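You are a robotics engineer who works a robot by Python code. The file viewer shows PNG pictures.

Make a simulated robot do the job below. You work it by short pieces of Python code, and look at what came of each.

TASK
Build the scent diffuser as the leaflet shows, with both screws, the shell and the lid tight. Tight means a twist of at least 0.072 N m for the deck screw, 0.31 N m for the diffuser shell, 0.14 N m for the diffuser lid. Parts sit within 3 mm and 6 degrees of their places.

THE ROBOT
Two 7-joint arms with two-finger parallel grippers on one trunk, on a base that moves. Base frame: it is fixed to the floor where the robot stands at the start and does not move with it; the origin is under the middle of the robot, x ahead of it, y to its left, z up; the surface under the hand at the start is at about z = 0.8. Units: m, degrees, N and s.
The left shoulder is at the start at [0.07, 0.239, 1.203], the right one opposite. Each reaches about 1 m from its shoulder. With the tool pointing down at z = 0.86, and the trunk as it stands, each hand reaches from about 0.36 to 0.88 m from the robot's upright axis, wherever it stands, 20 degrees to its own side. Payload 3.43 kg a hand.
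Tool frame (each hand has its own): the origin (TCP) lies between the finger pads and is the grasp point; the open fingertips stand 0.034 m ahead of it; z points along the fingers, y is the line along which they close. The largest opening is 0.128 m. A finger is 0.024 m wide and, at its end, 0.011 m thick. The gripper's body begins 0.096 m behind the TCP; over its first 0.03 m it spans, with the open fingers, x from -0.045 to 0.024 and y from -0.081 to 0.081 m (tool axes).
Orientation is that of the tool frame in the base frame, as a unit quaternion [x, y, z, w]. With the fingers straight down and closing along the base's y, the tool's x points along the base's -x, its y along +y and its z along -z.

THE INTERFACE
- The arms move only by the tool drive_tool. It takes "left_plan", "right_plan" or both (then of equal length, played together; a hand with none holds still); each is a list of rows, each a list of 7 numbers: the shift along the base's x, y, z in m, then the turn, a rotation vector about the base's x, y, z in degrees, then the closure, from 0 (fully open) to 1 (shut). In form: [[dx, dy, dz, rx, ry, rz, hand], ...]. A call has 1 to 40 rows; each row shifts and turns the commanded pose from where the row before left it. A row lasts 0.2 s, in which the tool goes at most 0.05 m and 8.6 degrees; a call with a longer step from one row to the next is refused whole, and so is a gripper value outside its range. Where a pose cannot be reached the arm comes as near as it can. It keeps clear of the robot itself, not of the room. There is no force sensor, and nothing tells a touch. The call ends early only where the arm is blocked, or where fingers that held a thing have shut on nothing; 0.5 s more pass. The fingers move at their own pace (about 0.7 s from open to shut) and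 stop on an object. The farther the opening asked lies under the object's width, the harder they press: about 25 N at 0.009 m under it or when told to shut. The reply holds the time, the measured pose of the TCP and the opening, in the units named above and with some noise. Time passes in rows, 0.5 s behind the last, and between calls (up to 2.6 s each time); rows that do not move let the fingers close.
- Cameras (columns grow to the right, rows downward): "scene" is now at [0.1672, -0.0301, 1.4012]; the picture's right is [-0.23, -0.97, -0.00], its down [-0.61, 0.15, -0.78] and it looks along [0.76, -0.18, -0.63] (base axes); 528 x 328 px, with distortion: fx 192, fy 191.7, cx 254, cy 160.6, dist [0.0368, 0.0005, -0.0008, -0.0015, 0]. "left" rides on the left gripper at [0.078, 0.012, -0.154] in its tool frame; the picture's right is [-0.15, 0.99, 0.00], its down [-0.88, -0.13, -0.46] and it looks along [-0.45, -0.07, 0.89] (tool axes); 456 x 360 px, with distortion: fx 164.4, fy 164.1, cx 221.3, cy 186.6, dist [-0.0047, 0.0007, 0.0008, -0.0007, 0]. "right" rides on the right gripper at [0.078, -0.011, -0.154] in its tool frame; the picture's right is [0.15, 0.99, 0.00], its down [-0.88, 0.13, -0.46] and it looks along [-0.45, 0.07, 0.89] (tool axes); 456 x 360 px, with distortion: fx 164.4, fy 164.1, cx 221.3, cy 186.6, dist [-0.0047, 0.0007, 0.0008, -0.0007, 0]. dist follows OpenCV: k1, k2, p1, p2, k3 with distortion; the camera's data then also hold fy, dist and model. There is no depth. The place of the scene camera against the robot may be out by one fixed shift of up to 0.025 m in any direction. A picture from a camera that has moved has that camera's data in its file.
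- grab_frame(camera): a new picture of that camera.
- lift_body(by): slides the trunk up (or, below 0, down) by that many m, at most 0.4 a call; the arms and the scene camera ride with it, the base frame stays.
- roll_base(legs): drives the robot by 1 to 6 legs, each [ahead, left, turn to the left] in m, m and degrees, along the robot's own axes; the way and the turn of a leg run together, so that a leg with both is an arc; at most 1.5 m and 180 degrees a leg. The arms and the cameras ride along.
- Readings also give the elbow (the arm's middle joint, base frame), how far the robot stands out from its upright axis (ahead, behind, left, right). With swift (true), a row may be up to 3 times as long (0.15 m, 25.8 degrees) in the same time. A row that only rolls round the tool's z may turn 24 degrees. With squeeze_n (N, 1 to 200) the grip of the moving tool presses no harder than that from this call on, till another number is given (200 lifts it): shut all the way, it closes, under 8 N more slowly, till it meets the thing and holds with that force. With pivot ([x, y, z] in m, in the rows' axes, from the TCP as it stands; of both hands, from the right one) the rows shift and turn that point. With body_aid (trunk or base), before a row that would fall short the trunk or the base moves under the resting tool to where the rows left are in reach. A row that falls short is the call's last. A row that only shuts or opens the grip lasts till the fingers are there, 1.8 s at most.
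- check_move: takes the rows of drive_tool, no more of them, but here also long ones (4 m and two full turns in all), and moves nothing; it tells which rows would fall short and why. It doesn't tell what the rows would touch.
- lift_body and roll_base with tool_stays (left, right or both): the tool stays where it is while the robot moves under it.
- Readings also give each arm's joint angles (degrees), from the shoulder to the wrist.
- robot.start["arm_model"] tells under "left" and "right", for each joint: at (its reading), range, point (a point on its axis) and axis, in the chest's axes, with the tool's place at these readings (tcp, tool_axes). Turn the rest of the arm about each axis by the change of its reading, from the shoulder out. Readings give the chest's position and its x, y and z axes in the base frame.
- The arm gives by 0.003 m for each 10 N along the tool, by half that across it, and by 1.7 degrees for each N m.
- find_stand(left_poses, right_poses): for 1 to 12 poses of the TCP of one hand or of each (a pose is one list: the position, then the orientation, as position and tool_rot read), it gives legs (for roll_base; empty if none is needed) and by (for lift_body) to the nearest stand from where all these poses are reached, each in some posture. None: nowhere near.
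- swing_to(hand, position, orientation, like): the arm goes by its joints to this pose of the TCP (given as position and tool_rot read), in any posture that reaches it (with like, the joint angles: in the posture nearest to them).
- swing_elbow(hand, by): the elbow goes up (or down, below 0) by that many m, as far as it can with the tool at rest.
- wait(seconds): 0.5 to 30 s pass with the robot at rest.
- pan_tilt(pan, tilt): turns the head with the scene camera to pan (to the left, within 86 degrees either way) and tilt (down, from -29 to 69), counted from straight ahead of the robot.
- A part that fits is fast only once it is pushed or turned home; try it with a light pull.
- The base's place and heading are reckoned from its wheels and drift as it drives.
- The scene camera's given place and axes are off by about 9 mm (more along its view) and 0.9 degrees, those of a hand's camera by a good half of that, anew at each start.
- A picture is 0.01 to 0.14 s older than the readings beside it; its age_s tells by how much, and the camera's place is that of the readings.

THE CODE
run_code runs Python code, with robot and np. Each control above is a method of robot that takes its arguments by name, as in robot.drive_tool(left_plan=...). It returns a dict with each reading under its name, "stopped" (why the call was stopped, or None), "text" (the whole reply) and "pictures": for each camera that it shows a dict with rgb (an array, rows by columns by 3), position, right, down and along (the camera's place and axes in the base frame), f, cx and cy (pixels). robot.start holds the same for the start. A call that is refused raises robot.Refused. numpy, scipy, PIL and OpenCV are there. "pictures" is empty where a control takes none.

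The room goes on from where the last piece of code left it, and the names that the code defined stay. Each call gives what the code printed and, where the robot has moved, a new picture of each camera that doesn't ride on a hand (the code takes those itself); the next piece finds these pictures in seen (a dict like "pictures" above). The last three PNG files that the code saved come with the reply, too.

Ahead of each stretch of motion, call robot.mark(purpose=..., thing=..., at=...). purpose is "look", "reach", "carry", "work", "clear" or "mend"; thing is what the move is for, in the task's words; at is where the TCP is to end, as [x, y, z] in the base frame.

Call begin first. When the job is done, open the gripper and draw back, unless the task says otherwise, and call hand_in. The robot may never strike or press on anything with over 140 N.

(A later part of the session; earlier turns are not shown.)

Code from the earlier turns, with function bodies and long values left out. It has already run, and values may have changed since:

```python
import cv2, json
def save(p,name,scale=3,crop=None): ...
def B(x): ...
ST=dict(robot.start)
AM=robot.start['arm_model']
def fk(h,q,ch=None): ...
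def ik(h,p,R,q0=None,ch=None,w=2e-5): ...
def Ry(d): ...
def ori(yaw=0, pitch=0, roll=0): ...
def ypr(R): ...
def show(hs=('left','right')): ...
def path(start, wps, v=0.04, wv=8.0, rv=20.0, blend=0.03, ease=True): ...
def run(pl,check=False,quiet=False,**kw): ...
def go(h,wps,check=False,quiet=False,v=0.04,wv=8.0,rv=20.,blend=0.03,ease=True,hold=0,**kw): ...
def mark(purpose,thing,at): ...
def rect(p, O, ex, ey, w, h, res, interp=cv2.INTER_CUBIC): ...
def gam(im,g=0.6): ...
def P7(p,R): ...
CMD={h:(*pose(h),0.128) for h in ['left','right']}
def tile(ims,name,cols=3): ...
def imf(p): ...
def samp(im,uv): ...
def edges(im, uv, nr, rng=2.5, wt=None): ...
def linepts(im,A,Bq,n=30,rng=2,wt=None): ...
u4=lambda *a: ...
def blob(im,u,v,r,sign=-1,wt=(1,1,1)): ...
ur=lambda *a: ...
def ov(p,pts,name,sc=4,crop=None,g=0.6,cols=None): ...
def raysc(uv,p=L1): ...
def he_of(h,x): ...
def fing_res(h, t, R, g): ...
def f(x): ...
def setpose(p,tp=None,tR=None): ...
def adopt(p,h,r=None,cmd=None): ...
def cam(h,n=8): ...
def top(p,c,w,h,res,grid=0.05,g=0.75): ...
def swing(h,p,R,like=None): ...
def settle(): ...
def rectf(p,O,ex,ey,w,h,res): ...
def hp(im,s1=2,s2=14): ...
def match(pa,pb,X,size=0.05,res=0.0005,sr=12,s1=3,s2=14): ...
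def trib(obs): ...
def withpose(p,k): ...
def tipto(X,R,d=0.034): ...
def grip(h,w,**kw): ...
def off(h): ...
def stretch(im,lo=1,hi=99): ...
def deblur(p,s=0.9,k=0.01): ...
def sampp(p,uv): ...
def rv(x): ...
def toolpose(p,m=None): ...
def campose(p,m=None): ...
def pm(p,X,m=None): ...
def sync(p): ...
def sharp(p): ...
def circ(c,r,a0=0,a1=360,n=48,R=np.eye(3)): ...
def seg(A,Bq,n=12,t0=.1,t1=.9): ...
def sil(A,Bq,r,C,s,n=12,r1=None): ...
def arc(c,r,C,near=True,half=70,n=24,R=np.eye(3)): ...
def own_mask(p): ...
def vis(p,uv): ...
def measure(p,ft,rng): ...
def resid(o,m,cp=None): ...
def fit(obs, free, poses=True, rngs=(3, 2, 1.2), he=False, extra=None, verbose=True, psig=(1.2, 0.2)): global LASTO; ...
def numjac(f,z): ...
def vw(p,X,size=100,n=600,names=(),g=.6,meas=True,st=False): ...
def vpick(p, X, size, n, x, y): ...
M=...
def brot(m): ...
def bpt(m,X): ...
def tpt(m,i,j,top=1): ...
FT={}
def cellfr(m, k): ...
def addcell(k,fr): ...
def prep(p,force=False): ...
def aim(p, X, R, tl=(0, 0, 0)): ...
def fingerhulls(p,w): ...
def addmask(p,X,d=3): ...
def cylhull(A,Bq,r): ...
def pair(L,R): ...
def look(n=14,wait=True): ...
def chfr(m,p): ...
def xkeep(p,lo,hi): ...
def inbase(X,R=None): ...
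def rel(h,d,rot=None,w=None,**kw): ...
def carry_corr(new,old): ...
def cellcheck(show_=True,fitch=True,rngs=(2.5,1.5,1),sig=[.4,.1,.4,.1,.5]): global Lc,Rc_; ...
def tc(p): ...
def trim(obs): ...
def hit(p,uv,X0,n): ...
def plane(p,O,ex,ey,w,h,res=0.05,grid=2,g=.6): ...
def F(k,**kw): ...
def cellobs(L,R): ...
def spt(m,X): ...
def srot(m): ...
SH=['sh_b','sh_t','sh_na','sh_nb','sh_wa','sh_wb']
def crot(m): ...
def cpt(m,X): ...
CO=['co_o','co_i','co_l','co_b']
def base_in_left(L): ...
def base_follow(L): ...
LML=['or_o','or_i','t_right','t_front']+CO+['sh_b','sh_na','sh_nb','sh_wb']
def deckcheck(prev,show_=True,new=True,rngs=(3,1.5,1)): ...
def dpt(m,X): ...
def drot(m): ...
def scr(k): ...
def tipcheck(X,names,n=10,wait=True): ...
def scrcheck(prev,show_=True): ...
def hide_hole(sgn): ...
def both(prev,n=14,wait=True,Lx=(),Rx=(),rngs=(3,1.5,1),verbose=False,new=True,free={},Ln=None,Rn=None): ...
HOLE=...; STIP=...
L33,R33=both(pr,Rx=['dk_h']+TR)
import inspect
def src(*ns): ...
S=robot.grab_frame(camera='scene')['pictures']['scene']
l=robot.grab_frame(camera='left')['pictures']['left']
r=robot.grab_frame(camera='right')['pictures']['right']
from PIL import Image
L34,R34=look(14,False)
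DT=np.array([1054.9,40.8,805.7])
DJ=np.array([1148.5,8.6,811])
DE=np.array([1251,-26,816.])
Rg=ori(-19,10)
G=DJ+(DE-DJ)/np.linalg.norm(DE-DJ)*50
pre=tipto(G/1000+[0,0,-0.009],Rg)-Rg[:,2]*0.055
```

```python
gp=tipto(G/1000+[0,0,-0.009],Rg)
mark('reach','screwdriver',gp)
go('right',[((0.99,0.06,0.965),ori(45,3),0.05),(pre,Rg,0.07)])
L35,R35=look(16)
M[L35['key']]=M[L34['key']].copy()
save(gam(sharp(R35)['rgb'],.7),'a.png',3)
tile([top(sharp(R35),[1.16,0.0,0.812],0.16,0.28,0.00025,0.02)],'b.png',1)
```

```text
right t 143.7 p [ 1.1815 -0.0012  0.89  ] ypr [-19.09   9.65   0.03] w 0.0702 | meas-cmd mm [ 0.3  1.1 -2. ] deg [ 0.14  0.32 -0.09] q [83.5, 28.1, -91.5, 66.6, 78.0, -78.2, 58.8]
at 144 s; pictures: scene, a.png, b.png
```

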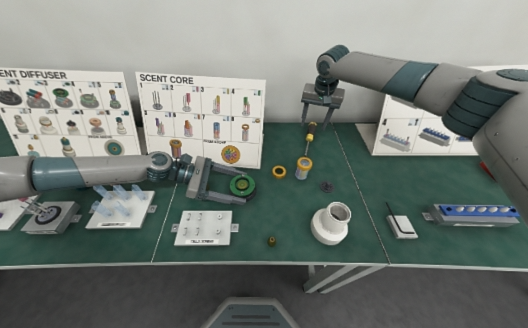

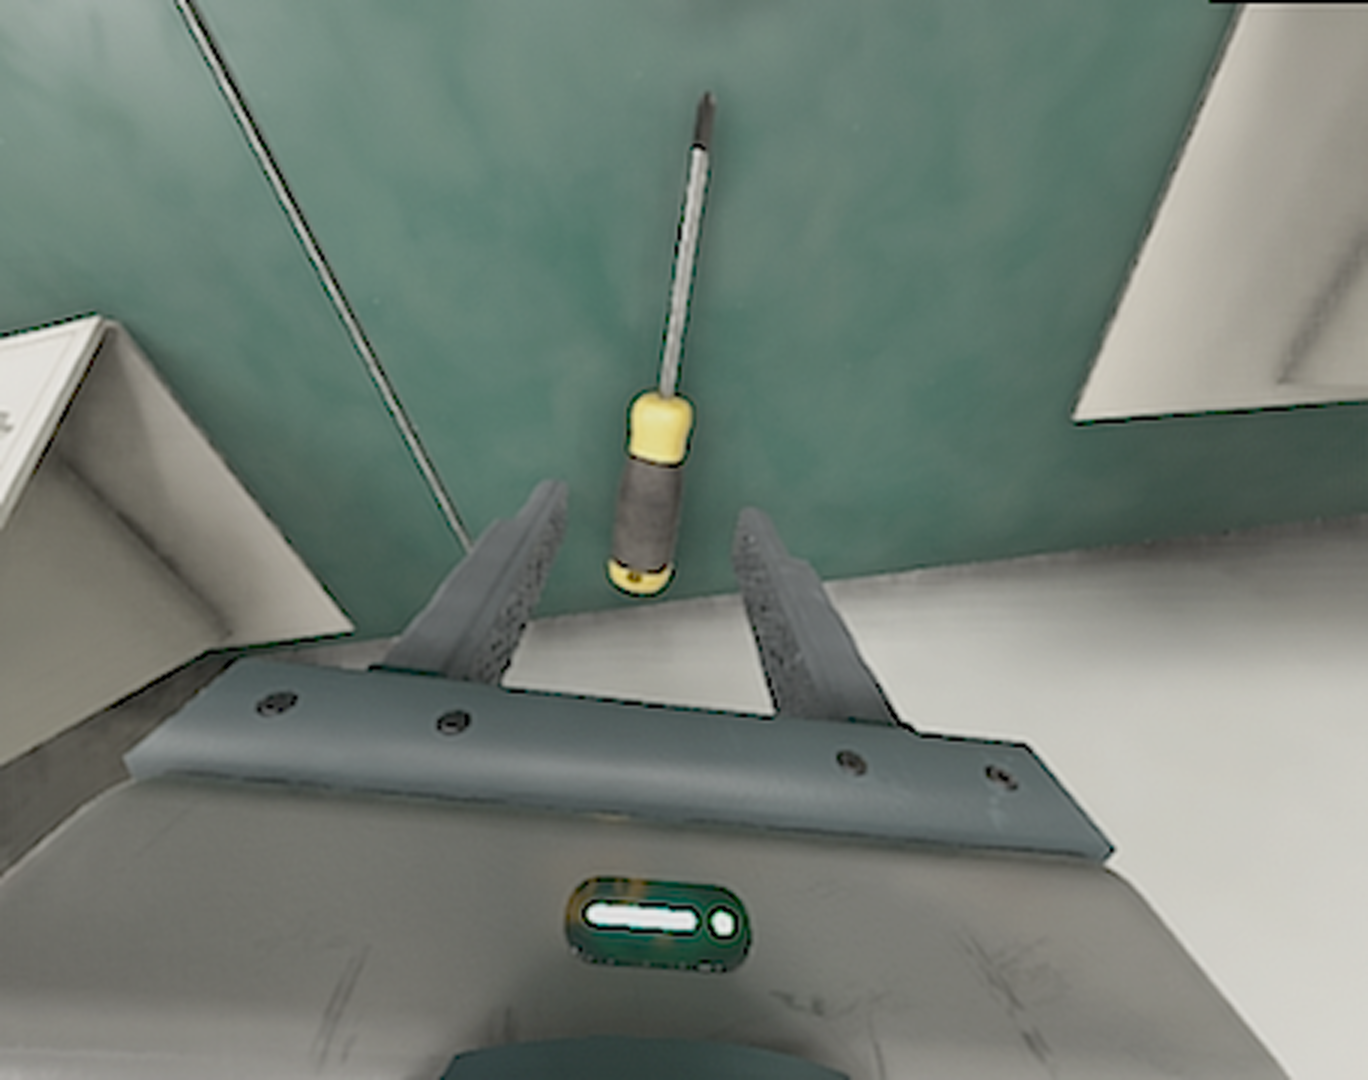

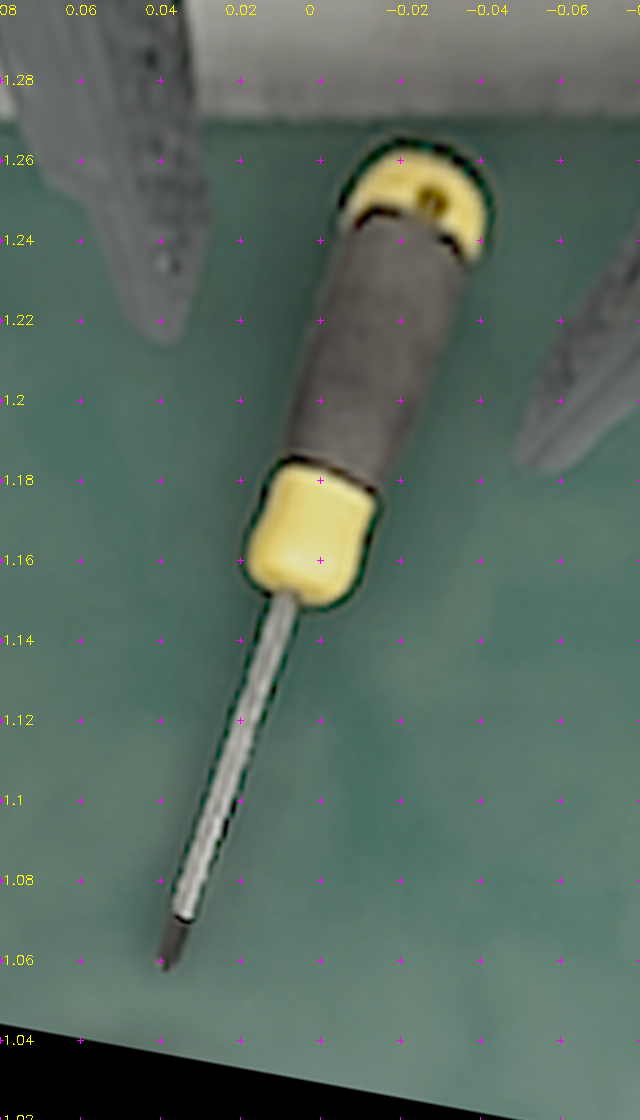

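```python
fit([(L35,['or_o','or_i','t_right','t_front','co_o','co_i','sh_b'])],{},verbose=True)
# driver model: point 100 mm from the tip (junction), direction tip->handle by a rotation vector on a reference frame
def frame_z(d):
    d=np.array(d,float)/np.linalg.norm(d);u=np.cross([0,0,1.],d) if abs(d[2])<.9 else np.cross([0,1.,0],d);u/=np.linalg.norm(u);return np.c_[u,np.cross(d,u),d]
def setdrv(J,d):
    global DR0
    DR0=frame_z(d);M['dr']=np.r_[J,0,0].astype(float)
def ddir(m): return DR0@rv([m['dr'][3],m['dr'][4],0])[:,2]
def drp(m,s): return m['dr'][:3]+ddir(m)*(s-100)
setdrv(DJ,DE-DT);M['drs']=np.array([2.6,13.3,15.9,12.6])
for s,k in((1,'a'),(-1,'b')):
    FT['dr_s'+k]=dict(f=lambda m,C,p,s=s:sil(drp(m,20),drp(m,95),m['drs'][0],C,s,20),wt=(1,0,.5),abs=True,th=8)
    FT['dr_c'+k]=dict(f=lambda m,C,p,s=s:sil(drp(m,107),drp(m,112),m['drs'][1],C,s,4),wt=(1,.5,0),abs=True)
    FT['dr_n'+k]=dict(f=lambda m,C,p,s=s:sil(drp(m,119),drp(m,126),m['drs'][3],C,s,4),wt=(1,.5,0),abs=True)
    FT['dr_g'+k]=dict(f=lambda m,C,p,s=s:sil(drp(m,160),drp(m,188),m['drs'][2],C,s,12),wt=(1,-1,0),abs=True,th=3)
DRV=['dr_sa','dr_sb','dr_ca','dr_cb','dr_na','dr_nb','dr_ga','dr_gb']
d=ddir(M);ey=np.cross([0,0,1.],d);ey/=np.linalg.norm(ey)
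raw=dict(sync(prep(R35)))
im1=plane(R35,drp(M,105),d,-ey,230,50,res=.125,grid=10)
im2=gam(rect(raw,drp(M,105)/1000,d,-ey,.23,.05,.000125),.6)
tile([im1,im2],'a.png',1)
tile([vw(p,DT+d*8,40,700,[np.array([DT])],g=.6,st=True) for p in(L35,R35)],'b.png',2)
```

```text
P115 [-0.6   0.87  1.1   0.07 -0.1   0.08] +- [0.38 0.19 0.21 0.06 0.08 0.1 ]
P115 left or_o:24/0.06 or_i:24/0.11 t_right:9/0.06 t_front:5/0.05 co_o:27/0.14 co_i:20/0.10 sh_b:23/0.08
at 144 s; pictures: a.png, b.png
```

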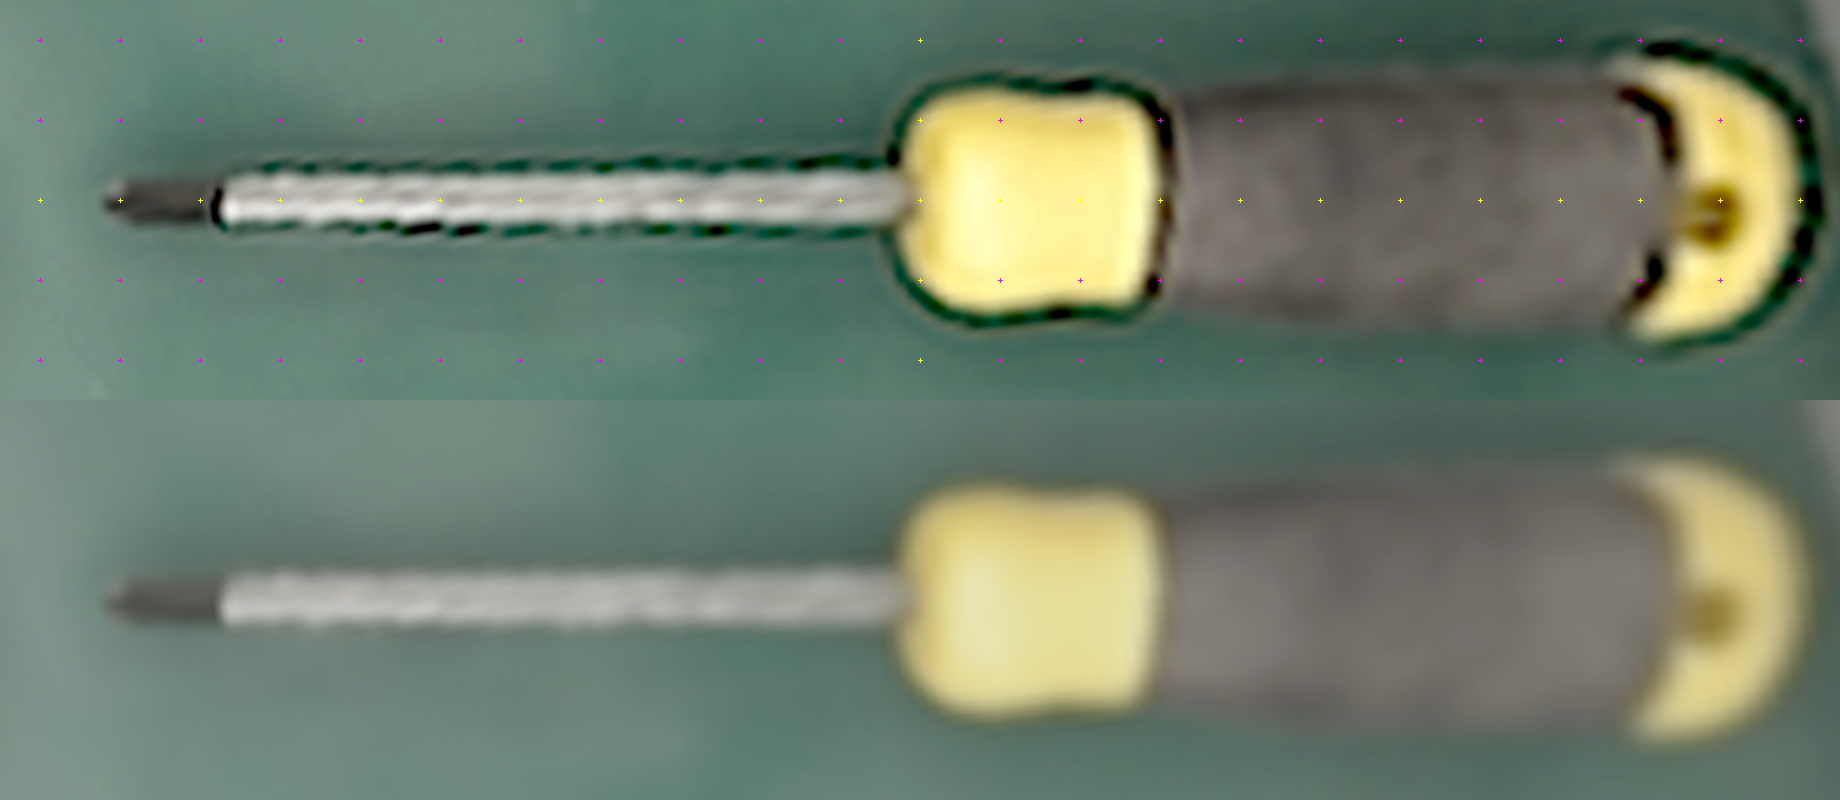

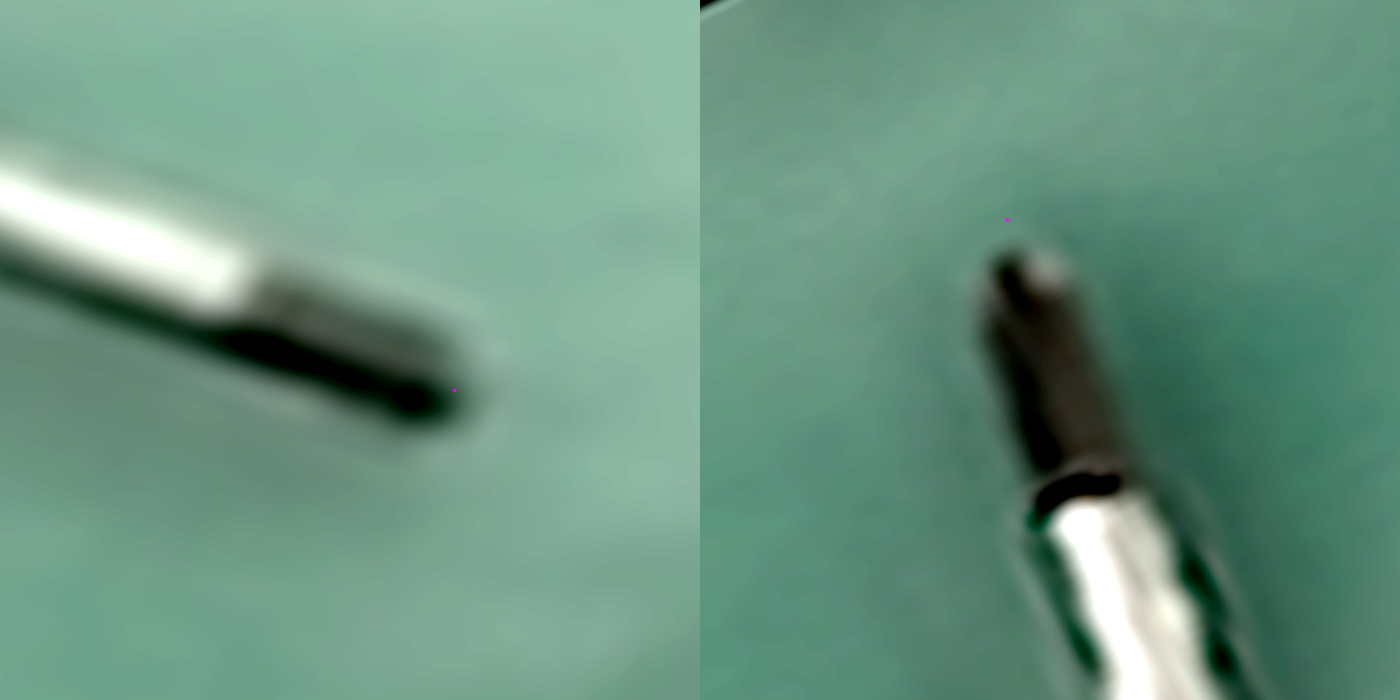

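```python
M['drs']=np.array([3.1,14,15.7,13.2])
for s,k in((1,'a'),(-1,'b')):
    FT['dr_s'+k].update(wt=(1,-.8,0),th=3)
fit([(L35,['or_o','or_i','t_right','t_front','co_o','co_i','sh_b']+DRV[:6]),(R35,DRV)],dict(dr=[3,3,3,2,2],drs=1),rngs=(2,1.2,1))
print(drp(M,0),drp(M,100),drp(M,200),ddir(M))
tile([vw(p,drp(M,100),230,900,DRV,g=.7) for p in(L35,R35)],'a.png',2)
```

```text
dr [1148.44    8.54  811.56    0.66   -0.08] +- [2.86 1.43 0.66 0.35 0.23]
drs [ 2.25 12.5  15.55 12.12] +- [0.08 0.26 0.33 0.2 ]
P115 [-0.61  0.88  1.09  0.07 -0.1   0.09] +- [0.39 0.19 0.21 0.06 0.08 0.1 ]
P116 [-0.07 -0.19 -0.03 -0.01 -0.    0.01] +- [1.19 1.11 1.17 0.2  0.2  0.2 ]
P115 left or_o:24/0.06 or_i:24/0.10 t_right:9/0.05 t_front:5/0.05 co_o:27/0.11 co_i:20/0.10 sh_b:23/0.09 dr_sa:20/0.51 dr_sb:20/0.29 dr_ca:4/0.05 dr_cb:0/0.00 dr_na:4/0.04 dr_nb:3/0.17
P116 right dr_sa:20/0.08 dr_sb:19/0.13 dr_ca:4/0.39 dr_cb:4/0.26 dr_na:4/0.10 dr_nb:4/0.09 dr_ga:12/0.08 dr_gb:0/0.00
[1053.899    40.8991  807.7376] [1148.4433    8.5448  811.5565] [1242.9875  -23.8094  815.3753] [ 0.9454 -0.3235  0.0382]
at 144 s; pictures: a.png
```

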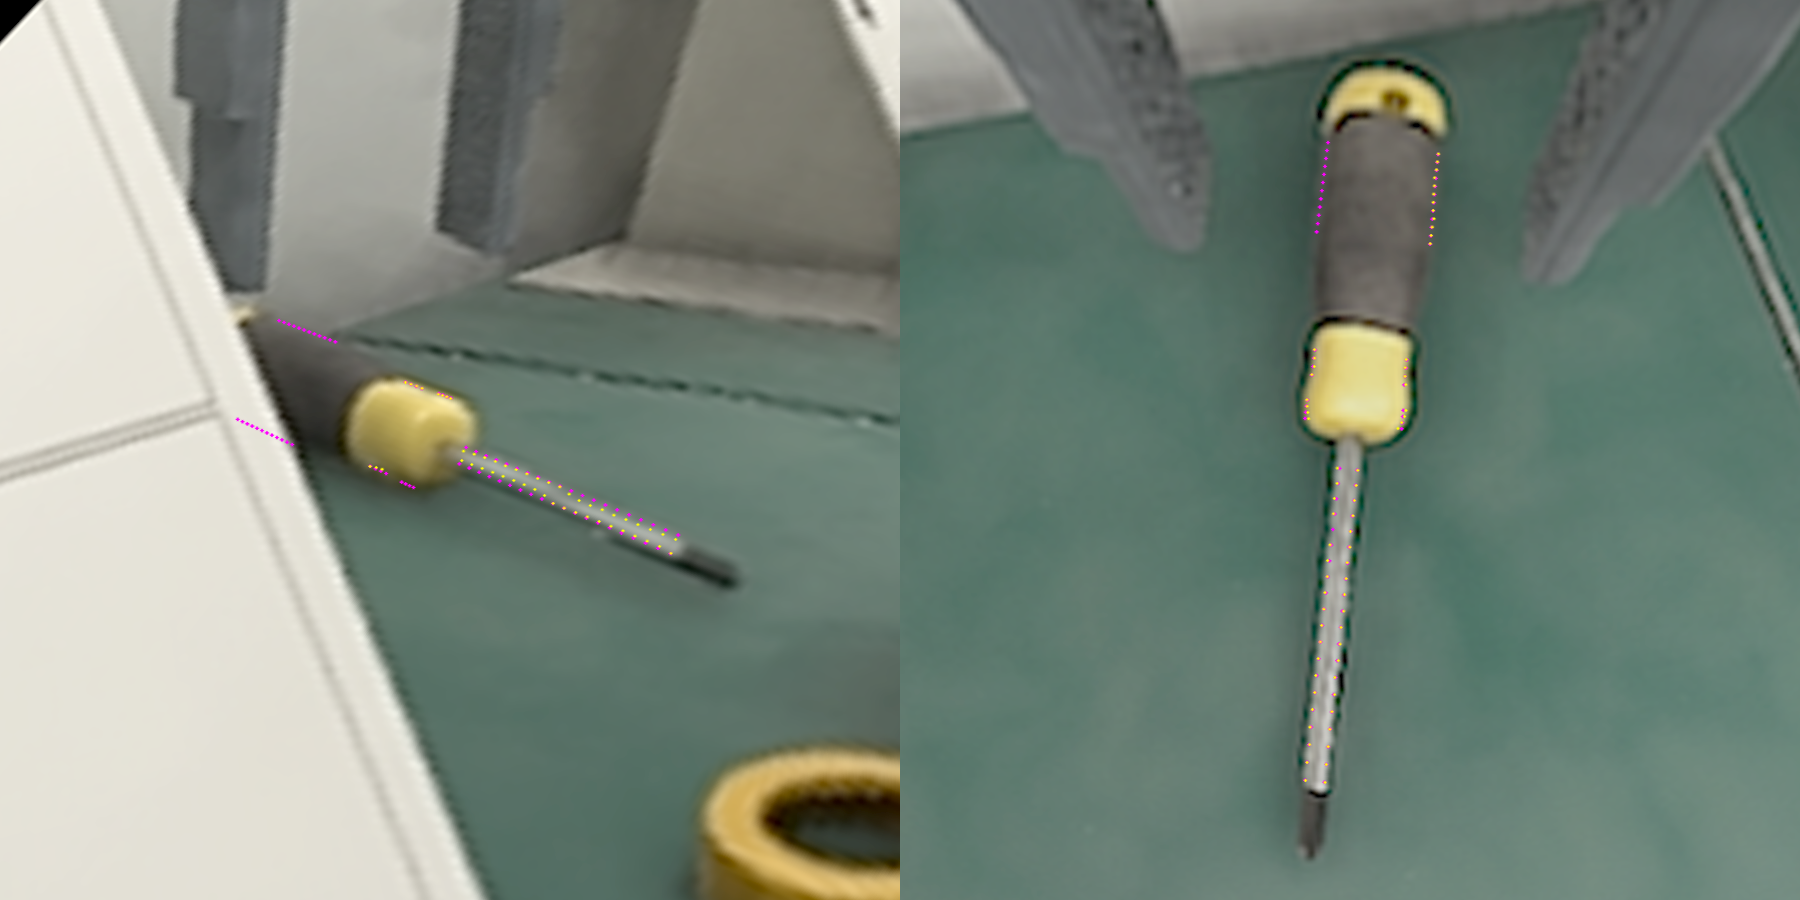

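```python
DR_HOME=(drp(M,0).copy(),ddir(M).copy())
d=ddir(M);yaw=np.degrees(np.arctan2(d[1],d[0]));Rg=ori(yaw,10)
Gm=drp(M,158);gp,gR=aim(R35,Gm,Rg,(0,0,25));print(Gm,gp,ypr(gR),tc(R35),(Gm-Rg@[0,0,25]),Gm+Rg@[0,0,9])
def trace(h,pts,q=None,every=2):
    for i,(p,R,w) in enumerate(pts):
        q,e=ik(h,p,R,q)
        if i%every==0 or i==len(pts)-1: print(i,p.round(3),ypr(R).round(),q.round(),'%.4f'%e,'elbow',fk(h,q)[2][3].round(2),'wrist',(p-.236*R[:,2]).round(2))
    return q
HX_=np.array([0.90,0.30]);zt_=0.885
def rpose(yaw,pitch,s,zt):  # driver vertical, tool point (0,0,zt) at s mm from the tip
    R=ori(yaw,pitch);return np.r_[HX_,zt_+s/1000]-R[:,2]*zt/1000,R,None
wp=[(gp,gR,0.07),(gp+[-0.03,0.0,0.11],ori(yaw,12)),((1.02,0.08,1.03),ori(25,45)),rpose(70,98,158,25),rpose(110,60,160,12),rpose(150,25,163,4),rpose(180,0,165,0)]
pts=path(CMD['right'],wp);trace('right',pts)
go('right',wp,check=True)
RLh=ori(90,-88);pl=np.r_[HX_,zt_+0.078]-RLh[:,2]*0.022
wl=[(CMD['left'][0]+[0,0.03,0.06],None,0.11),(pl+[0,0.04,0],RLh,0.05),(pl,RLh,0.05)]
trace('left',path(CMD['left'],wl));go('left',wl,check=True);print(B(ST['left_elbow']))
```

```text
[1203.2789  -10.2206  813.7714] [ 1.1989 -0.0094  0.8407] [-18.9533  10.1433  -0.1153] [ 0.2  0.6 -2.3] [1199.1716   -8.815   838.3916] [1204.7576  -10.7267  804.9081]
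0 [ 1.188 -0.005  0.872] [-19.  10.  -0.] [ 82.  27. -92.  62.  78. -76.  56.] 0.0000 elbow [ 0.86 -0.16  1.15] wrist [1.15 0.01 1.1 ]
2 [ 1.181 -0.009  0.908] [-19.  11.  -0.] [ 84.  29. -91.  68.  77. -78.  59.] 0.0000 elbow [ 0.85 -0.18  1.17] wrist [1.14 0.01 1.14]
4 [1.149 0.002 0.961] [-14.  16.   2.] [ 88.  35. -91.  84.  75. -79.  63.] 0.0000 elbow [ 0.83 -0.22  1.2 ] wrist [1.08 0.01 1.19]
6 [1.106 0.028 0.984] [-2. 26.  3.] [ 88.  42. -90. 102.  67. -74.  64.] 0.0000 elbow [ 0.81 -0.26  1.2 ] wrist [1.   0.02 1.2 ]
8 [1.063 0.054 1.007] [10. 36.  3.] [ 88.  47. -89. 117.  58. -69.  63.] 0.0000 elbow [ 0.78 -0.29  1.2 ] wrist [0.93 0.02 1.2 ]
10 [1.022 0.082 1.027] [25. 45.  0.] [ 87.  51. -89. 128.  49. -64.  61.] 0.0000 elbow [ 0.76 -0.31  1.2 ] wrist [0.87 0.01 1.19]
12 [0.991 0.125 1.032] [29. 57.  7.] [ 79.  54. -86. 134.  36. -52.  63.] 0.0000 elbow [ 0.74 -0.32  1.16] wrist [0.83 0.   1.16]
14 [0.961 0.17  1.034] [32. 69. 15.] [ 69.  54. -83. 136.  21. -40.  65.] 0.0000 elbow [ 0.73 -0.32  1.12] wrist [0.81 0.01 1.12]
16 [0.932 0.215 1.037] [28. 80. 29.] [ 56.  51. -76. 135.   6. -26.  66.] 0.0000 elbow [ 0.72 -0.31  1.06] wrist [0.8  0.02 1.07]
18 [0.902 0.26  1.039] [-90.  86. 157.] [ 44.  45. -69. 130.  -5. -11.  63.] 0.0000 elbow [ 0.7  -0.27  0.99] wrist [0.81 0.04 1.02]
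20 [0.895 0.279 1.042] [-161.   88. -122.] [ 57.  45. -80. 126.  -3.  -1.  64.] 0.0000 elbow [ 0.74 -0.27  1.04] wrist [0.84 0.05 1.04]
22 [0.897 0.283 1.045] [108.  80. -19.] [  82.   43. -102.  121.   -2.    9.   73.] 0.0000 elbow [ 0.8  -0.27  1.16] wrist [0.89 0.05 1.09]
24 [0.901 0.287 1.048] [107.  69.  -7.] [  99.   36. -116.  114.   -4.   22.   81.] 0.0000 elbow [ 0.83 -0.22  1.26] wrist [0.94 0.07 1.13]
26 [0.903 0.291 1.051] [113.  58.  -1.] [ 108.   28. -122.  106.   -7.   36.   87.] 0.0000 elbow [ 0.84 -0.17  1.32] wrist [0.98 0.1  1.17]
28 [0.903 0.293 1.051] [127.  48.  -4.] [ 114.   21. -125.  101.  -13.   45.   86.] 0.0000 elbow [ 0.85 -0.12  1.36] wrist [0.99 0.14 1.21]
30 [0.902 0.296 1.051] [138.  37.  -4.] [ 118.   14. -127.   97.  -19.   53.   84.] 0.0000 elbow [ 0.85 -0.07  1.39] wrist [1.   0.19 1.24]
32 [0.902 0.299 1.052] [148.  27.  -1.] [ 121.    7. -128.   94.  -24.   59.   81.] 0.0000 elbow [ 0.84 -0.02  1.42] wrist [0.99 0.24 1.26]
34 [0.901 0.299 1.051] [160.  17.  -2.] [ 125.    3. -128.   96.  -32.   58.   77.] 0.0000 elbow [0.83 0.01 1.44] wrist [0.96 0.27 1.28]
36 [0.9  0.3  1.05] [172.   7.  -1.] [ 129.    0. -129.  100.  -40.   54.   74.] 0.0000 elbow [0.81 0.03 1.47] wrist [0.93 0.29 1.28]
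38 [0.9  0.3  1.05] [180.  -0.   0.] [ 132.   -2. -130.  104.  -46.   50.   73.] 0.0000 elbow [0.8  0.05 1.48] wrist [0.9  0.3  1.29]
39 rows; every row is in reach
0 [0.915 0.299 0.838] [ 90. -65.  -0.] [  66.   47. -100.  105.  141.  -24.   93.] 0.0000 elbow [0.76 0.78 1.07] wrist [0.92 0.51 0.94]
2 [0.915 0.319 0.879] [ 90. -65.  -0.] [  70.   51. -101.  109.  141.  -25.   96.] 0.0000 elbow [0.75 0.8  1.11] wrist [0.91 0.53 0.98]
4 [0.907 0.344 0.928] [ 90. -77.  -0.] [ 59.  56. -86. 109. 155. -33.  83.] 0.0000 elbow [0.7  0.82 1.08] wrist [0.91 0.57 0.98]
6 [0.9   0.335 0.964] [ 90. -88.   0.] [ 51.  56. -76. 110. 164. -36.  75.] 0.0000 elbow [0.69 0.82 1.05] wrist [0.9  0.57 0.97]
7 [0.9   0.322 0.964] [ 90. -88.   0.] [ 51.  54. -77. 110. 163. -35.  76.] 0.0000 elbow [0.69 0.81 1.04] wrist [0.9  0.56 0.97]
8 rows; every row is in reach
[0.755  0.7732 1.0678]
at 144 s; pictures: scene
```

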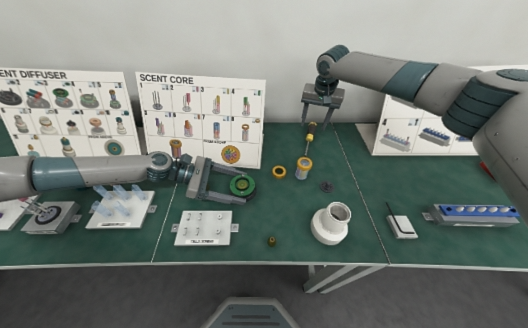

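```python
for y1,y2 in[(0,0),(25,0),(35,35)]:
    wp=[(gp,gR,0.07),(gp+[-0.03,0.0,0.11],ori(yaw,12)),((1.02,0.08,1.03),ori((y1+yaw)/2,45)),rpose(y1,98,158,25),rpose((y1+y2)/2,50,160,12),rpose(y2,0,165,0)]
    pts=path(CMD['right'],wp);trace('right',pts,every=3)
    go('right',wp,check=True)
```

```text
0 [ 1.188 -0.005  0.872] [-19.  10.  -0.] [ 82.  27. -92.  62.  78. -76.  56.] 0.0000 elbow [ 0.86 -0.16  1.16] wrist [1.15 0.01 1.1 ]
3 [ 1.167 -0.007  0.943] [-19.  12.  -0.] [ 87.  32. -91.  74.  78. -81.  62.] 0.0000 elbow [ 0.85 -0.19  1.19] wrist [1.12 0.01 1.17]
6 [1.079 0.045 0.999] [-14.  32.   1.] [ 90.  39. -92. 111.  57. -85.  87.] 0.0000 elbow [ 0.82 -0.24  1.21] wrist [0.96 0.07 1.2 ]
9 [0.997 0.115 1.031] [-9. 53.  1.] [  89.   32.  -97.  134.   34. -103.  107.] 0.0000 elbow [ 0.85 -0.19  1.2 ] wrist [0.81 0.14 1.17]
12 [0.934 0.21  1.036] [-8. 76.  5.] [ 110.   -5. -134.  138.   32. -115.  157.] 0.0000 elbow [0.88 0.07 1.34] wrist [0.71 0.22 1.09]
15 [0.878 0.299 1.041] [180.  84. 180.] [ 117.  -23. -137.  133.   38. -115.  166.] 0.0688 elbow [0.82 0.19 1.37] wrist [0.64 0.3  1.01]
18 [0.883 0.3   1.046] [ 0. 73.  0.] [ 117.  -19. -126.  135.   48. -109.  161.] 0.0000 elbow [0.83 0.17 1.38] wrist [0.66 0.3  1.12]
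21 [0.891 0.3   1.052] [ 0. 50.  0.] [ 120.   -4. -115.  132.   60.  -87.  141.] 0.0000 elbow [0.84 0.07 1.41] wrist [0.71 0.3  1.2 ]
24 [0.895 0.3   1.051] [ 0. 26.  0.] [ 117.    5. -107.  121.   81.  -75.  117.] 0.0000 elbow [ 0.86 -0.    1.4 ] wrist [0.79 0.3  1.26]
27 [0.899 0.3   1.05 ] [0. 3. 0.] [ 110.    9. -101.  106.  104.  -77.   93.] 0.0000 elbow [ 0.87 -0.03  1.35] wrist [0.89 0.3  1.29]
28 [0.9  0.3  1.05] [ 0. -0.  0.] [ 109.    9. -101.  104.  107.  -78.   91.] 0.0000 elbow [ 0.87 -0.03  1.35] wrist [0.9  0.3  1.29]
29 rows; right hand would fall short: row 15, 16 (row 15: joint 2, 6, 7 at its end (1 is at the shoulder); short by 0.04 m and 8.0 degrees; another posture of the arm reaches the last pose; with body_aid the robot looks for a place from which the rows are in reach)
0 [ 1.188 -0.005  0.872] [-19.  10.  -0.] [ 82.  27. -92.  62.  78. -76.  56.] 0.0000 elbow [ 0.86 -0.16  1.16] wrist [1.15 0.01 1.1 ]
3 [ 1.167 -0.007  0.944] [-19.  12.  -0.] [ 87.  32. -91.  74.  78. -81.  62.] 0.0000 elbow [ 0.85 -0.19  1.19] wrist [1.12 0.01 1.17]
6 [1.083 0.042 0.996] [-7. 31.  2.] [ 89.  41. -91. 110.  59. -80.  79.] 0.0000 elbow [ 0.81 -0.25  1.21] wrist [0.96 0.05 1.2 ]
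9 [1.003 0.105 1.031] [ 4. 51.  2.] [ 87.  41. -93. 135.  34. -87.  91.] 0.0000 elbow [ 0.81 -0.25  1.19] wrist [0.82 0.08 1.18]
12 [0.945 0.191 1.035] [ 6. 73.  9.] [  81.   30. -105.  144.   -3.  -98.  101.] 0.0043 elbow [ 0.85 -0.18  1.14] wrist [0.73 0.13 1.1 ]
15 [0.886 0.277 1.039] [-149.   85.  173.] [  77.   14. -122.  141.  -37. -110.  101.] 0.0000 elbow [ 0.88 -0.07  1.1 ] wrist [0.67 0.18 1.02]
18 [0.883 0.293 1.045] [14. 79.  6.] [  78.   11. -107.  144.  -10. -114.   98.] 0.0012 elbow [ 0.88 -0.05  1.11] wrist [0.67 0.21 1.09]
21 [0.889 0.297 1.051] [13. 56.  1.] [  81.    9.  -89.  140.   29. -115.  100.] 0.0000 elbow [ 0.89 -0.03  1.15] wrist [0.7  0.25 1.18]
24 [0.894 0.299 1.052] [ 8. 33.  1.] [  80.    8.  -74.  128.   56. -115.   98.] 0.0000 elbow [ 0.89 -0.02  1.15] wrist [0.77 0.28 1.25]
27 [0.898 0.3   1.051] [ 2. 10.  1.] [  79.    6.  -66.  112.   77. -115.   96.] 0.0000 elbow [ 0.89 -0.01  1.14] wrist [0.86 0.29 1.28]
29 [0.9  0.3  1.05] [-0. -0.  0.] [  79.    6.  -65.  104.   85. -115.   95.] 0.0000 elbow [ 0.89 -0.01  1.15] wrist [0.9  0.3  1.29]
30 rows; right hand would fall short: row 13, 14, 19 (row 13: joint 4 at its end (1 is at the shoulder); short by 0.012 m and 3.0 degrees; another posture of the arm reaches the last pose; with body_aid the robot looks for a place from which the rows are in reach)
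0 [ 1.188 -0.005  0.872] [-19.  10.  -0.] [ 82.  27. -92.  62.  78. -76.  56.] 0.0000 elbow [ 0.86 -0.16  1.15] wrist [1.15 0.01 1.1 ]
3 [ 1.167 -0.007  0.945] [-19.  12.  -0.] [ 87.  32. -91.  74.  78. -81.  62.] 0.0000 elbow [ 0.85 -0.19  1.19] wrist [1.12 0.01 1.18]
6 [1.088 0.039 0.994] [-5. 30.  2.] [ 89.  42. -91. 109.  60. -78.  75.] 0.0000 elbow [ 0.81 -0.26  1.21] wrist [0.97 0.04 1.2 ]
9 [1.01  0.096 1.03 ] [ 9. 49.  1.] [ 87.  45. -91. 133.  37. -80.  84.] 0.0000 elbow [ 0.79 -0.27  1.19] wrist [0.83 0.06 1.19]
12 [0.953 0.178 1.035] [12. 70.  9.] [ 77.  39. -98. 144.   1. -84.  92.] 0.0025 elbow [ 0.81 -0.24  1.13] wrist [0.75 0.09 1.11]
15 [0.897 0.26  1.038] [-107.   88.  139.] [  76.   26. -118.  143.  -36.  -91.  101.] 0.0000 elbow [ 0.85 -0.16  1.1 ] wrist [0.7  0.14 1.03]
18 [0.884 0.289 1.044] [35. 82. -0.] [  90.   17. -123.  144.  -19.  -93.  109.] 0.0103 elbow [ 0.88 -0.1   1.19] wrist [0.69 0.15 1.08]
21 [0.89  0.293 1.05 ] [35. 58.  0.] [ 123.    6. -131.  144.   17.  -69.  134.] 0.0000 elbow [ 0.84 -0.02  1.43] wrist [0.73 0.18 1.18]
24 [0.895 0.296 1.052] [35. 34.  0.] [ 140.    0. -136.  131.   50.  -30.  119.] 0.0000 elbow [0.76 0.03 1.52] wrist [0.79 0.22 1.25]
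27 [0.898 0.299 1.051] [35. 11.  0.] [ 132.    3. -126.  113.  114.  -43.   55.] 0.0000 elbow [0.8  0.01 1.48] wrist [0.86 0.27 1.28]
29 [0.9  0.3  1.05] [35. -0. -0.] [ 127.    2. -123.  104.  125.  -57.   45.] 0.0000 elbow [0.82 0.02 1.46] wrist [0.9  0.3  1.29]
30 rows; right hand would fall short: row 13, 14, 15, 16, 17 (row 13: joint 4 at its end (1 is at the shoulder); short by 0.006 m and 1.0 degrees; another posture of the arm reaches the last pose; with body_aid the robot looks for a place from which the rows are in reach)
at 144 s; pictures: scene
```

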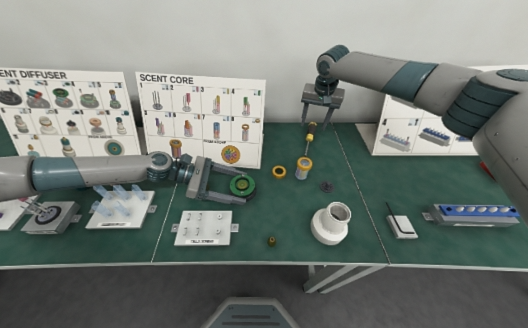

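```python
PV=np.array([0.885,0.275,0.965])
RL0=ori(90,-90);RL1=Ry(90)@RL0
print(RL1)
pl=PV-RL0[:,2]*0.022
wl=[(CMD['left'][0]+[0,0.01,0.06],None,0.11),(pl+[0,0.05,0],Ry(45)@ori(90,-85),0.05),(pl+[0,0.04,0],RL1,0.05),(pl,RL1,0.05),(pl,RL0,0.05)]
trace('left',path(CMD['left'],wl));go('left',wl,check=True)
RR1=ori(0,8)
wp=[(gp,gR,0.07),(gp+[-0.03,0.0,0.11],None),((1.0,0.09,0.99),RR1),(PV+[0.08,0,0]-RR1[:,2]*.025,RR1),(PV+[0,0,0.087],ori(0))]
trace('right',path(CMD['right'],wp));go('right',wp,check=True)
```

```text
[[ 1. -0. -0.]
 [-0.  0. -1.]
 [ 0.  1.  0.]]
0 [0.915 0.295 0.838] [ 90. -65.  -0.] [  66.   47. -100.  105.  141.  -23.   94.] 0.0000 elbow [0.76 0.78 1.08] wrist [0.92 0.51 0.94]
2 [0.914 0.304 0.881] [ 90. -65.  -0.] [  71.   49. -102.  110.  141.  -23.   98.] 0.0000 elbow [0.76 0.79 1.11] wrist [0.91 0.52 0.98]
4 [0.906 0.316 0.909] [123. -66.  34.] [ 69.  52. -97. 109. 151. -30. 101.] 0.0000 elbow [0.74 0.8  1.1 ] wrist [0.92 0.54 0.99]
6 [0.897 0.33  0.935] [154. -59.  66.] [ 66.  55. -94. 109. 162. -35. 106.] 0.0000 elbow [0.72 0.82 1.1 ] wrist [0.91 0.56 0.98]
8 [0.887 0.344 0.96 ] [171. -47.  83.] [ 57.  57. -83. 110. 164. -39. 117.] 0.0000 elbow [0.69 0.83 1.07] wrist [0.9  0.58 0.98]
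10 [0.885 0.344 0.965] [176. -32.  87.] [ 52.  57. -77. 110. 164. -40. 133.] 0.0000 elbow [0.68 0.83 1.05] wrist [0.9  0.58 0.97]
12 [0.885 0.341 0.965] [178. -16.  89.] [ 49.  57. -75. 111. 164. -38. 148.] 0.0000 elbow [0.68 0.83 1.04] wrist [0.89 0.58 0.97]
14 [0.885 0.337 0.965] [180.  -0.  90.] [ 47.  56. -73. 112. 164. -37. 163.] 0.0000 elbow [0.67 0.82 1.04] wrist [0.89 0.57 0.97]
16 [0.885 0.297 0.965] [180.  -7.  90.] [ 47.  52. -73. 113. 160. -32. 160.] 0.0000 elbow [0.69 0.8  1.02] wrist [0.89 0.53 0.96]
18 [0.885 0.297 0.965] [180. -23.  90.] [ 44.  51. -69. 113. 155. -33. 148.] 0.0000 elbow [0.68 0.8  1.01] wrist [0.89 0.53 0.96]
20 [0.885 0.297 0.965] [180. -39.  90.] [ 41.  51. -65. 113. 151. -34. 136.] 0.0000 elbow [0.68 0.8  1.  ] wrist [0.88 0.53 0.96]
22 [0.885 0.297 0.965] [180. -55.  90.] [ 38.  50. -61. 113. 147. -35. 124.] 0.0000 elbow [0.67 0.79 0.98] wrist [0.89 0.53 0.96]
24 [0.885 0.297 0.965] [-180.  -71.   90.] [ 35.  49. -57. 113. 142. -37. 112.] 0.0000 elbow [0.66 0.79 0.97] wrist [0.89 0.53 0.96]
26 [0.885 0.297 0.965] [180. -87.  90.] [ 33.  47. -53. 113. 139. -38.  99.] 0.0000 elbow [0.66 0.78 0.96] wrist [0.88 0.53 0.96]
code87:6: UserWarning: Gimbal lock detected. Setting third angle to zero since it is not possible to uniquely determine all angles.
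  trace('left',path(CMD['left'],wl));go('left',wl,check=True)
27 [0.885 0.297 0.965] [ 90. -90.   0.] [ 32.  47. -52. 113. 138. -39.  97.] 0.0000 elbow [0.66 0.78 0.96] wrist [0.88 0.53 0.96]
28 rows; every row is in reach
0 [ 1.188 -0.005  0.872] [-19.  10.  -0.] [ 82.  27. -92.  62.  78. -76.  56.] 0.0000 elbow [ 0.86 -0.16  1.16] wrist [1.15 0.01 1.1 ]
2 [ 1.181 -0.009  0.906] [-19.  10.  -0.] [ 84.  29. -91.  66.  78. -79.  58.] 0.0000 elbow [ 0.86 -0.17  1.17] wrist [1.14 0.   1.14]
4 [1.138 0.009 0.958] [-15.  10.  -0.] [ 88.  33. -90.  80.  80. -84.  62.] 0.0000 elbow [ 0.84 -0.2   1.2 ] wrist [1.1  0.02 1.19]
6 [1.072 0.047 0.973] [-8.  9. -0.] [ 89.  36. -90.  95.  81. -86.  67.] 0.0000 elbow [ 0.83 -0.22  1.21] wrist [1.04 0.05 1.21]
8 [1.009 0.088 0.988] [-1.  8. -0.] [ 91.  36. -89. 107.  83. -88.  71.] 0.0000 elbow [ 0.83 -0.22  1.22] wrist [0.98 0.09 1.22]
10 [0.985 0.161 0.99 ] [0. 8. 0.] [ 91.  28. -89. 108.  83. -89.  80.] 0.0000 elbow [ 0.86 -0.17  1.22] wrist [0.95 0.16 1.22]
12 [0.97  0.236 0.99 ] [0. 8. 0.] [ 91.  18. -89. 105.  83. -90.  87.] 0.0000 elbow [ 0.88 -0.1   1.22] wrist [0.94 0.24 1.22]
14 [0.925 0.275 1.019] [0. 4. 0.] [ 93.  13. -87. 106.  90. -93.  93.] 0.0000 elbow [ 0.89 -0.06  1.24] wrist [0.91 0.28 1.25]
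16 [0.885 0.275 1.052] [ 0. -0.  0.] [ 95.  13. -84. 109.  97. -95.  96.] 0.0000 elbow [ 0.89 -0.06  1.25] wrist [0.88 0.28 1.29]
17 rows; every row is in reach
at 144 s; pictures: scene
```

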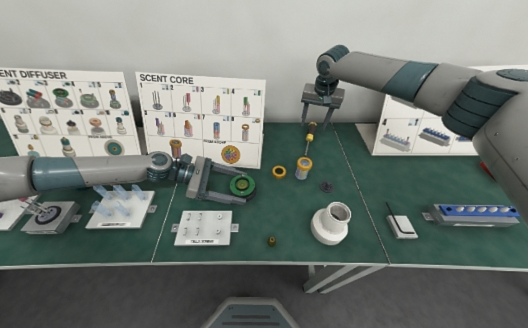

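```python
import warnings; warnings.filterwarnings('ignore')
gp=gp+[0,0,-0.0008]
mark('reach','screwdriver',gp)
go('right',[(gp,gR,0.05)],v=0.025,hold=1)
grip('right',0.0)
DR_GRIP=(gp.copy(),gR.copy())
L36,R36=look(12,False);M[L36['key']]=M[L35['key']].copy()
print(tc(R36))
tile([vw(p,drp(M,100),230,900,DRV,g=.7,meas=False) for p in(L36,R36)],'a.png',2)
```

```text
right t 146.4 p [ 1.2    -0.0084  0.8385] ypr [-18.95   9.95   0.18] w 0.0491 | meas-cmd mm [ 1.1  1.1 -1.4] deg [0.34 0.09 0.05] q [79.3, 25.0, -91.1, 58.1, 76.4, -73.9, 54.3]
right t 147.4 p [ 1.2003 -0.0085  0.8387] ypr [-18.93   9.96  -0.08] w 0.0327 | meas-cmd mm [ 1.4  0.9 -1.2] deg [0.09 0.16 0.03] q [79.4, 24.8, -91.1, 57.7, 76.4, -74.1, 54.1]
[ 1.4  0.9 -1.2]
at 147 s; pictures: scene, a.png
```

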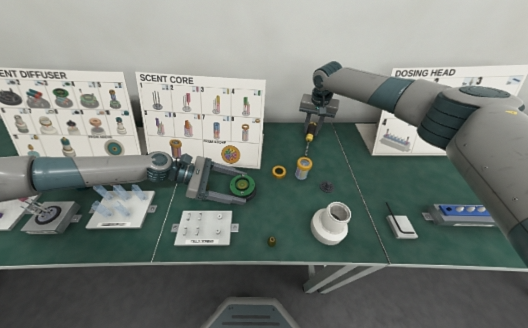

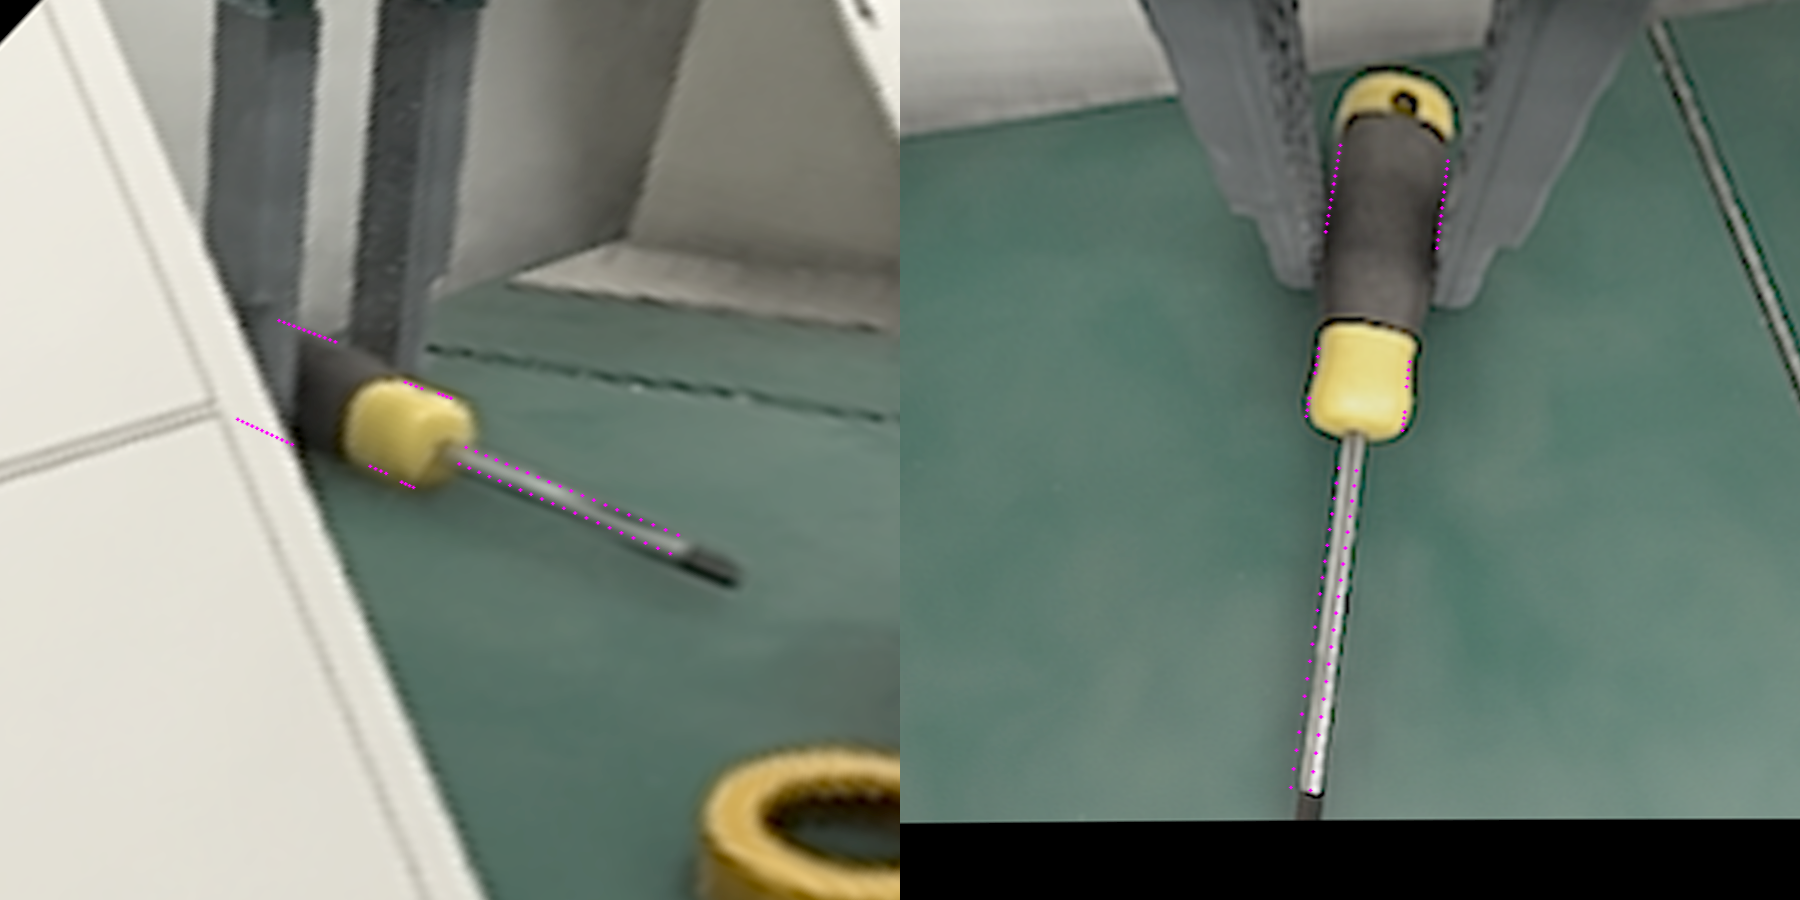

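```python
TILT=70
RL1=Ry(TILT)@RL0;RR1=ori(0,97.8-TILT);dd=RL1[:,0]
pr=PV+dd*0.080-RR1[:,2]*0.0245
LHOLD=CMD['left']
pL=[(CMD['left'][0],CMD['left'][1],0.108)]*2
pL+=path(pL[-1],[(CMD['left'][0]+[0,0.006,0.06],None,0.108),(pl+[0,0.03,0],Ry(45)@ori(90,-85),0.06),(pl,RL1,0.04)])
pR=path(CMD['right'],[(gp+[-0.015,0.0,0.125],None),((1.04,0.07,1.01),ori(-5,15)),(pr+[0,-0.09,0],RR1),(pr,RR1)],v=0.032)
print(len(pL),len(pR),pr)
run({'left':pL,'right':pR},check=True)
mark('carry','screwdriver',pr)
run({'left':pL,'right':pR})
L37,R37=look(14)
Image.fromarray(cv2.resize(np.hstack([gam(L37['rgb'],.7),gam(sharp(R37)['rgb'],.7)]),None,fx=2,fy=2,interpolation=cv2.INTER_CUBIC)).save('b.png')
```

```text
14 18 [0.9487 0.275  1.014 ]
18 rows; every row is in reach
left t 151.6 p [0.8872 0.2949 0.9631] ypr [-179.68  -19.67   90.43] w 0.0386 | meas-cmd mm [ 2.2 -2.1 -1.9] deg [-0.41  0.33  0.17] q [43.1, 51.5, -66.9, 113.8, 154.0, -32.6, 154.0]
right t 151.6 p [0.948  0.2751 1.0131] ypr [-0.33 27.71  0.32] w 0.0327 | meas-cmd mm [-0.7  0.1 -0.9] deg [ 0.29  0.09 -0.18] q [93.3, 12.5, -90.0, 118.2, 66.3, -96.2, 104.3]
at 152 s; pictures: scene, b.png
```

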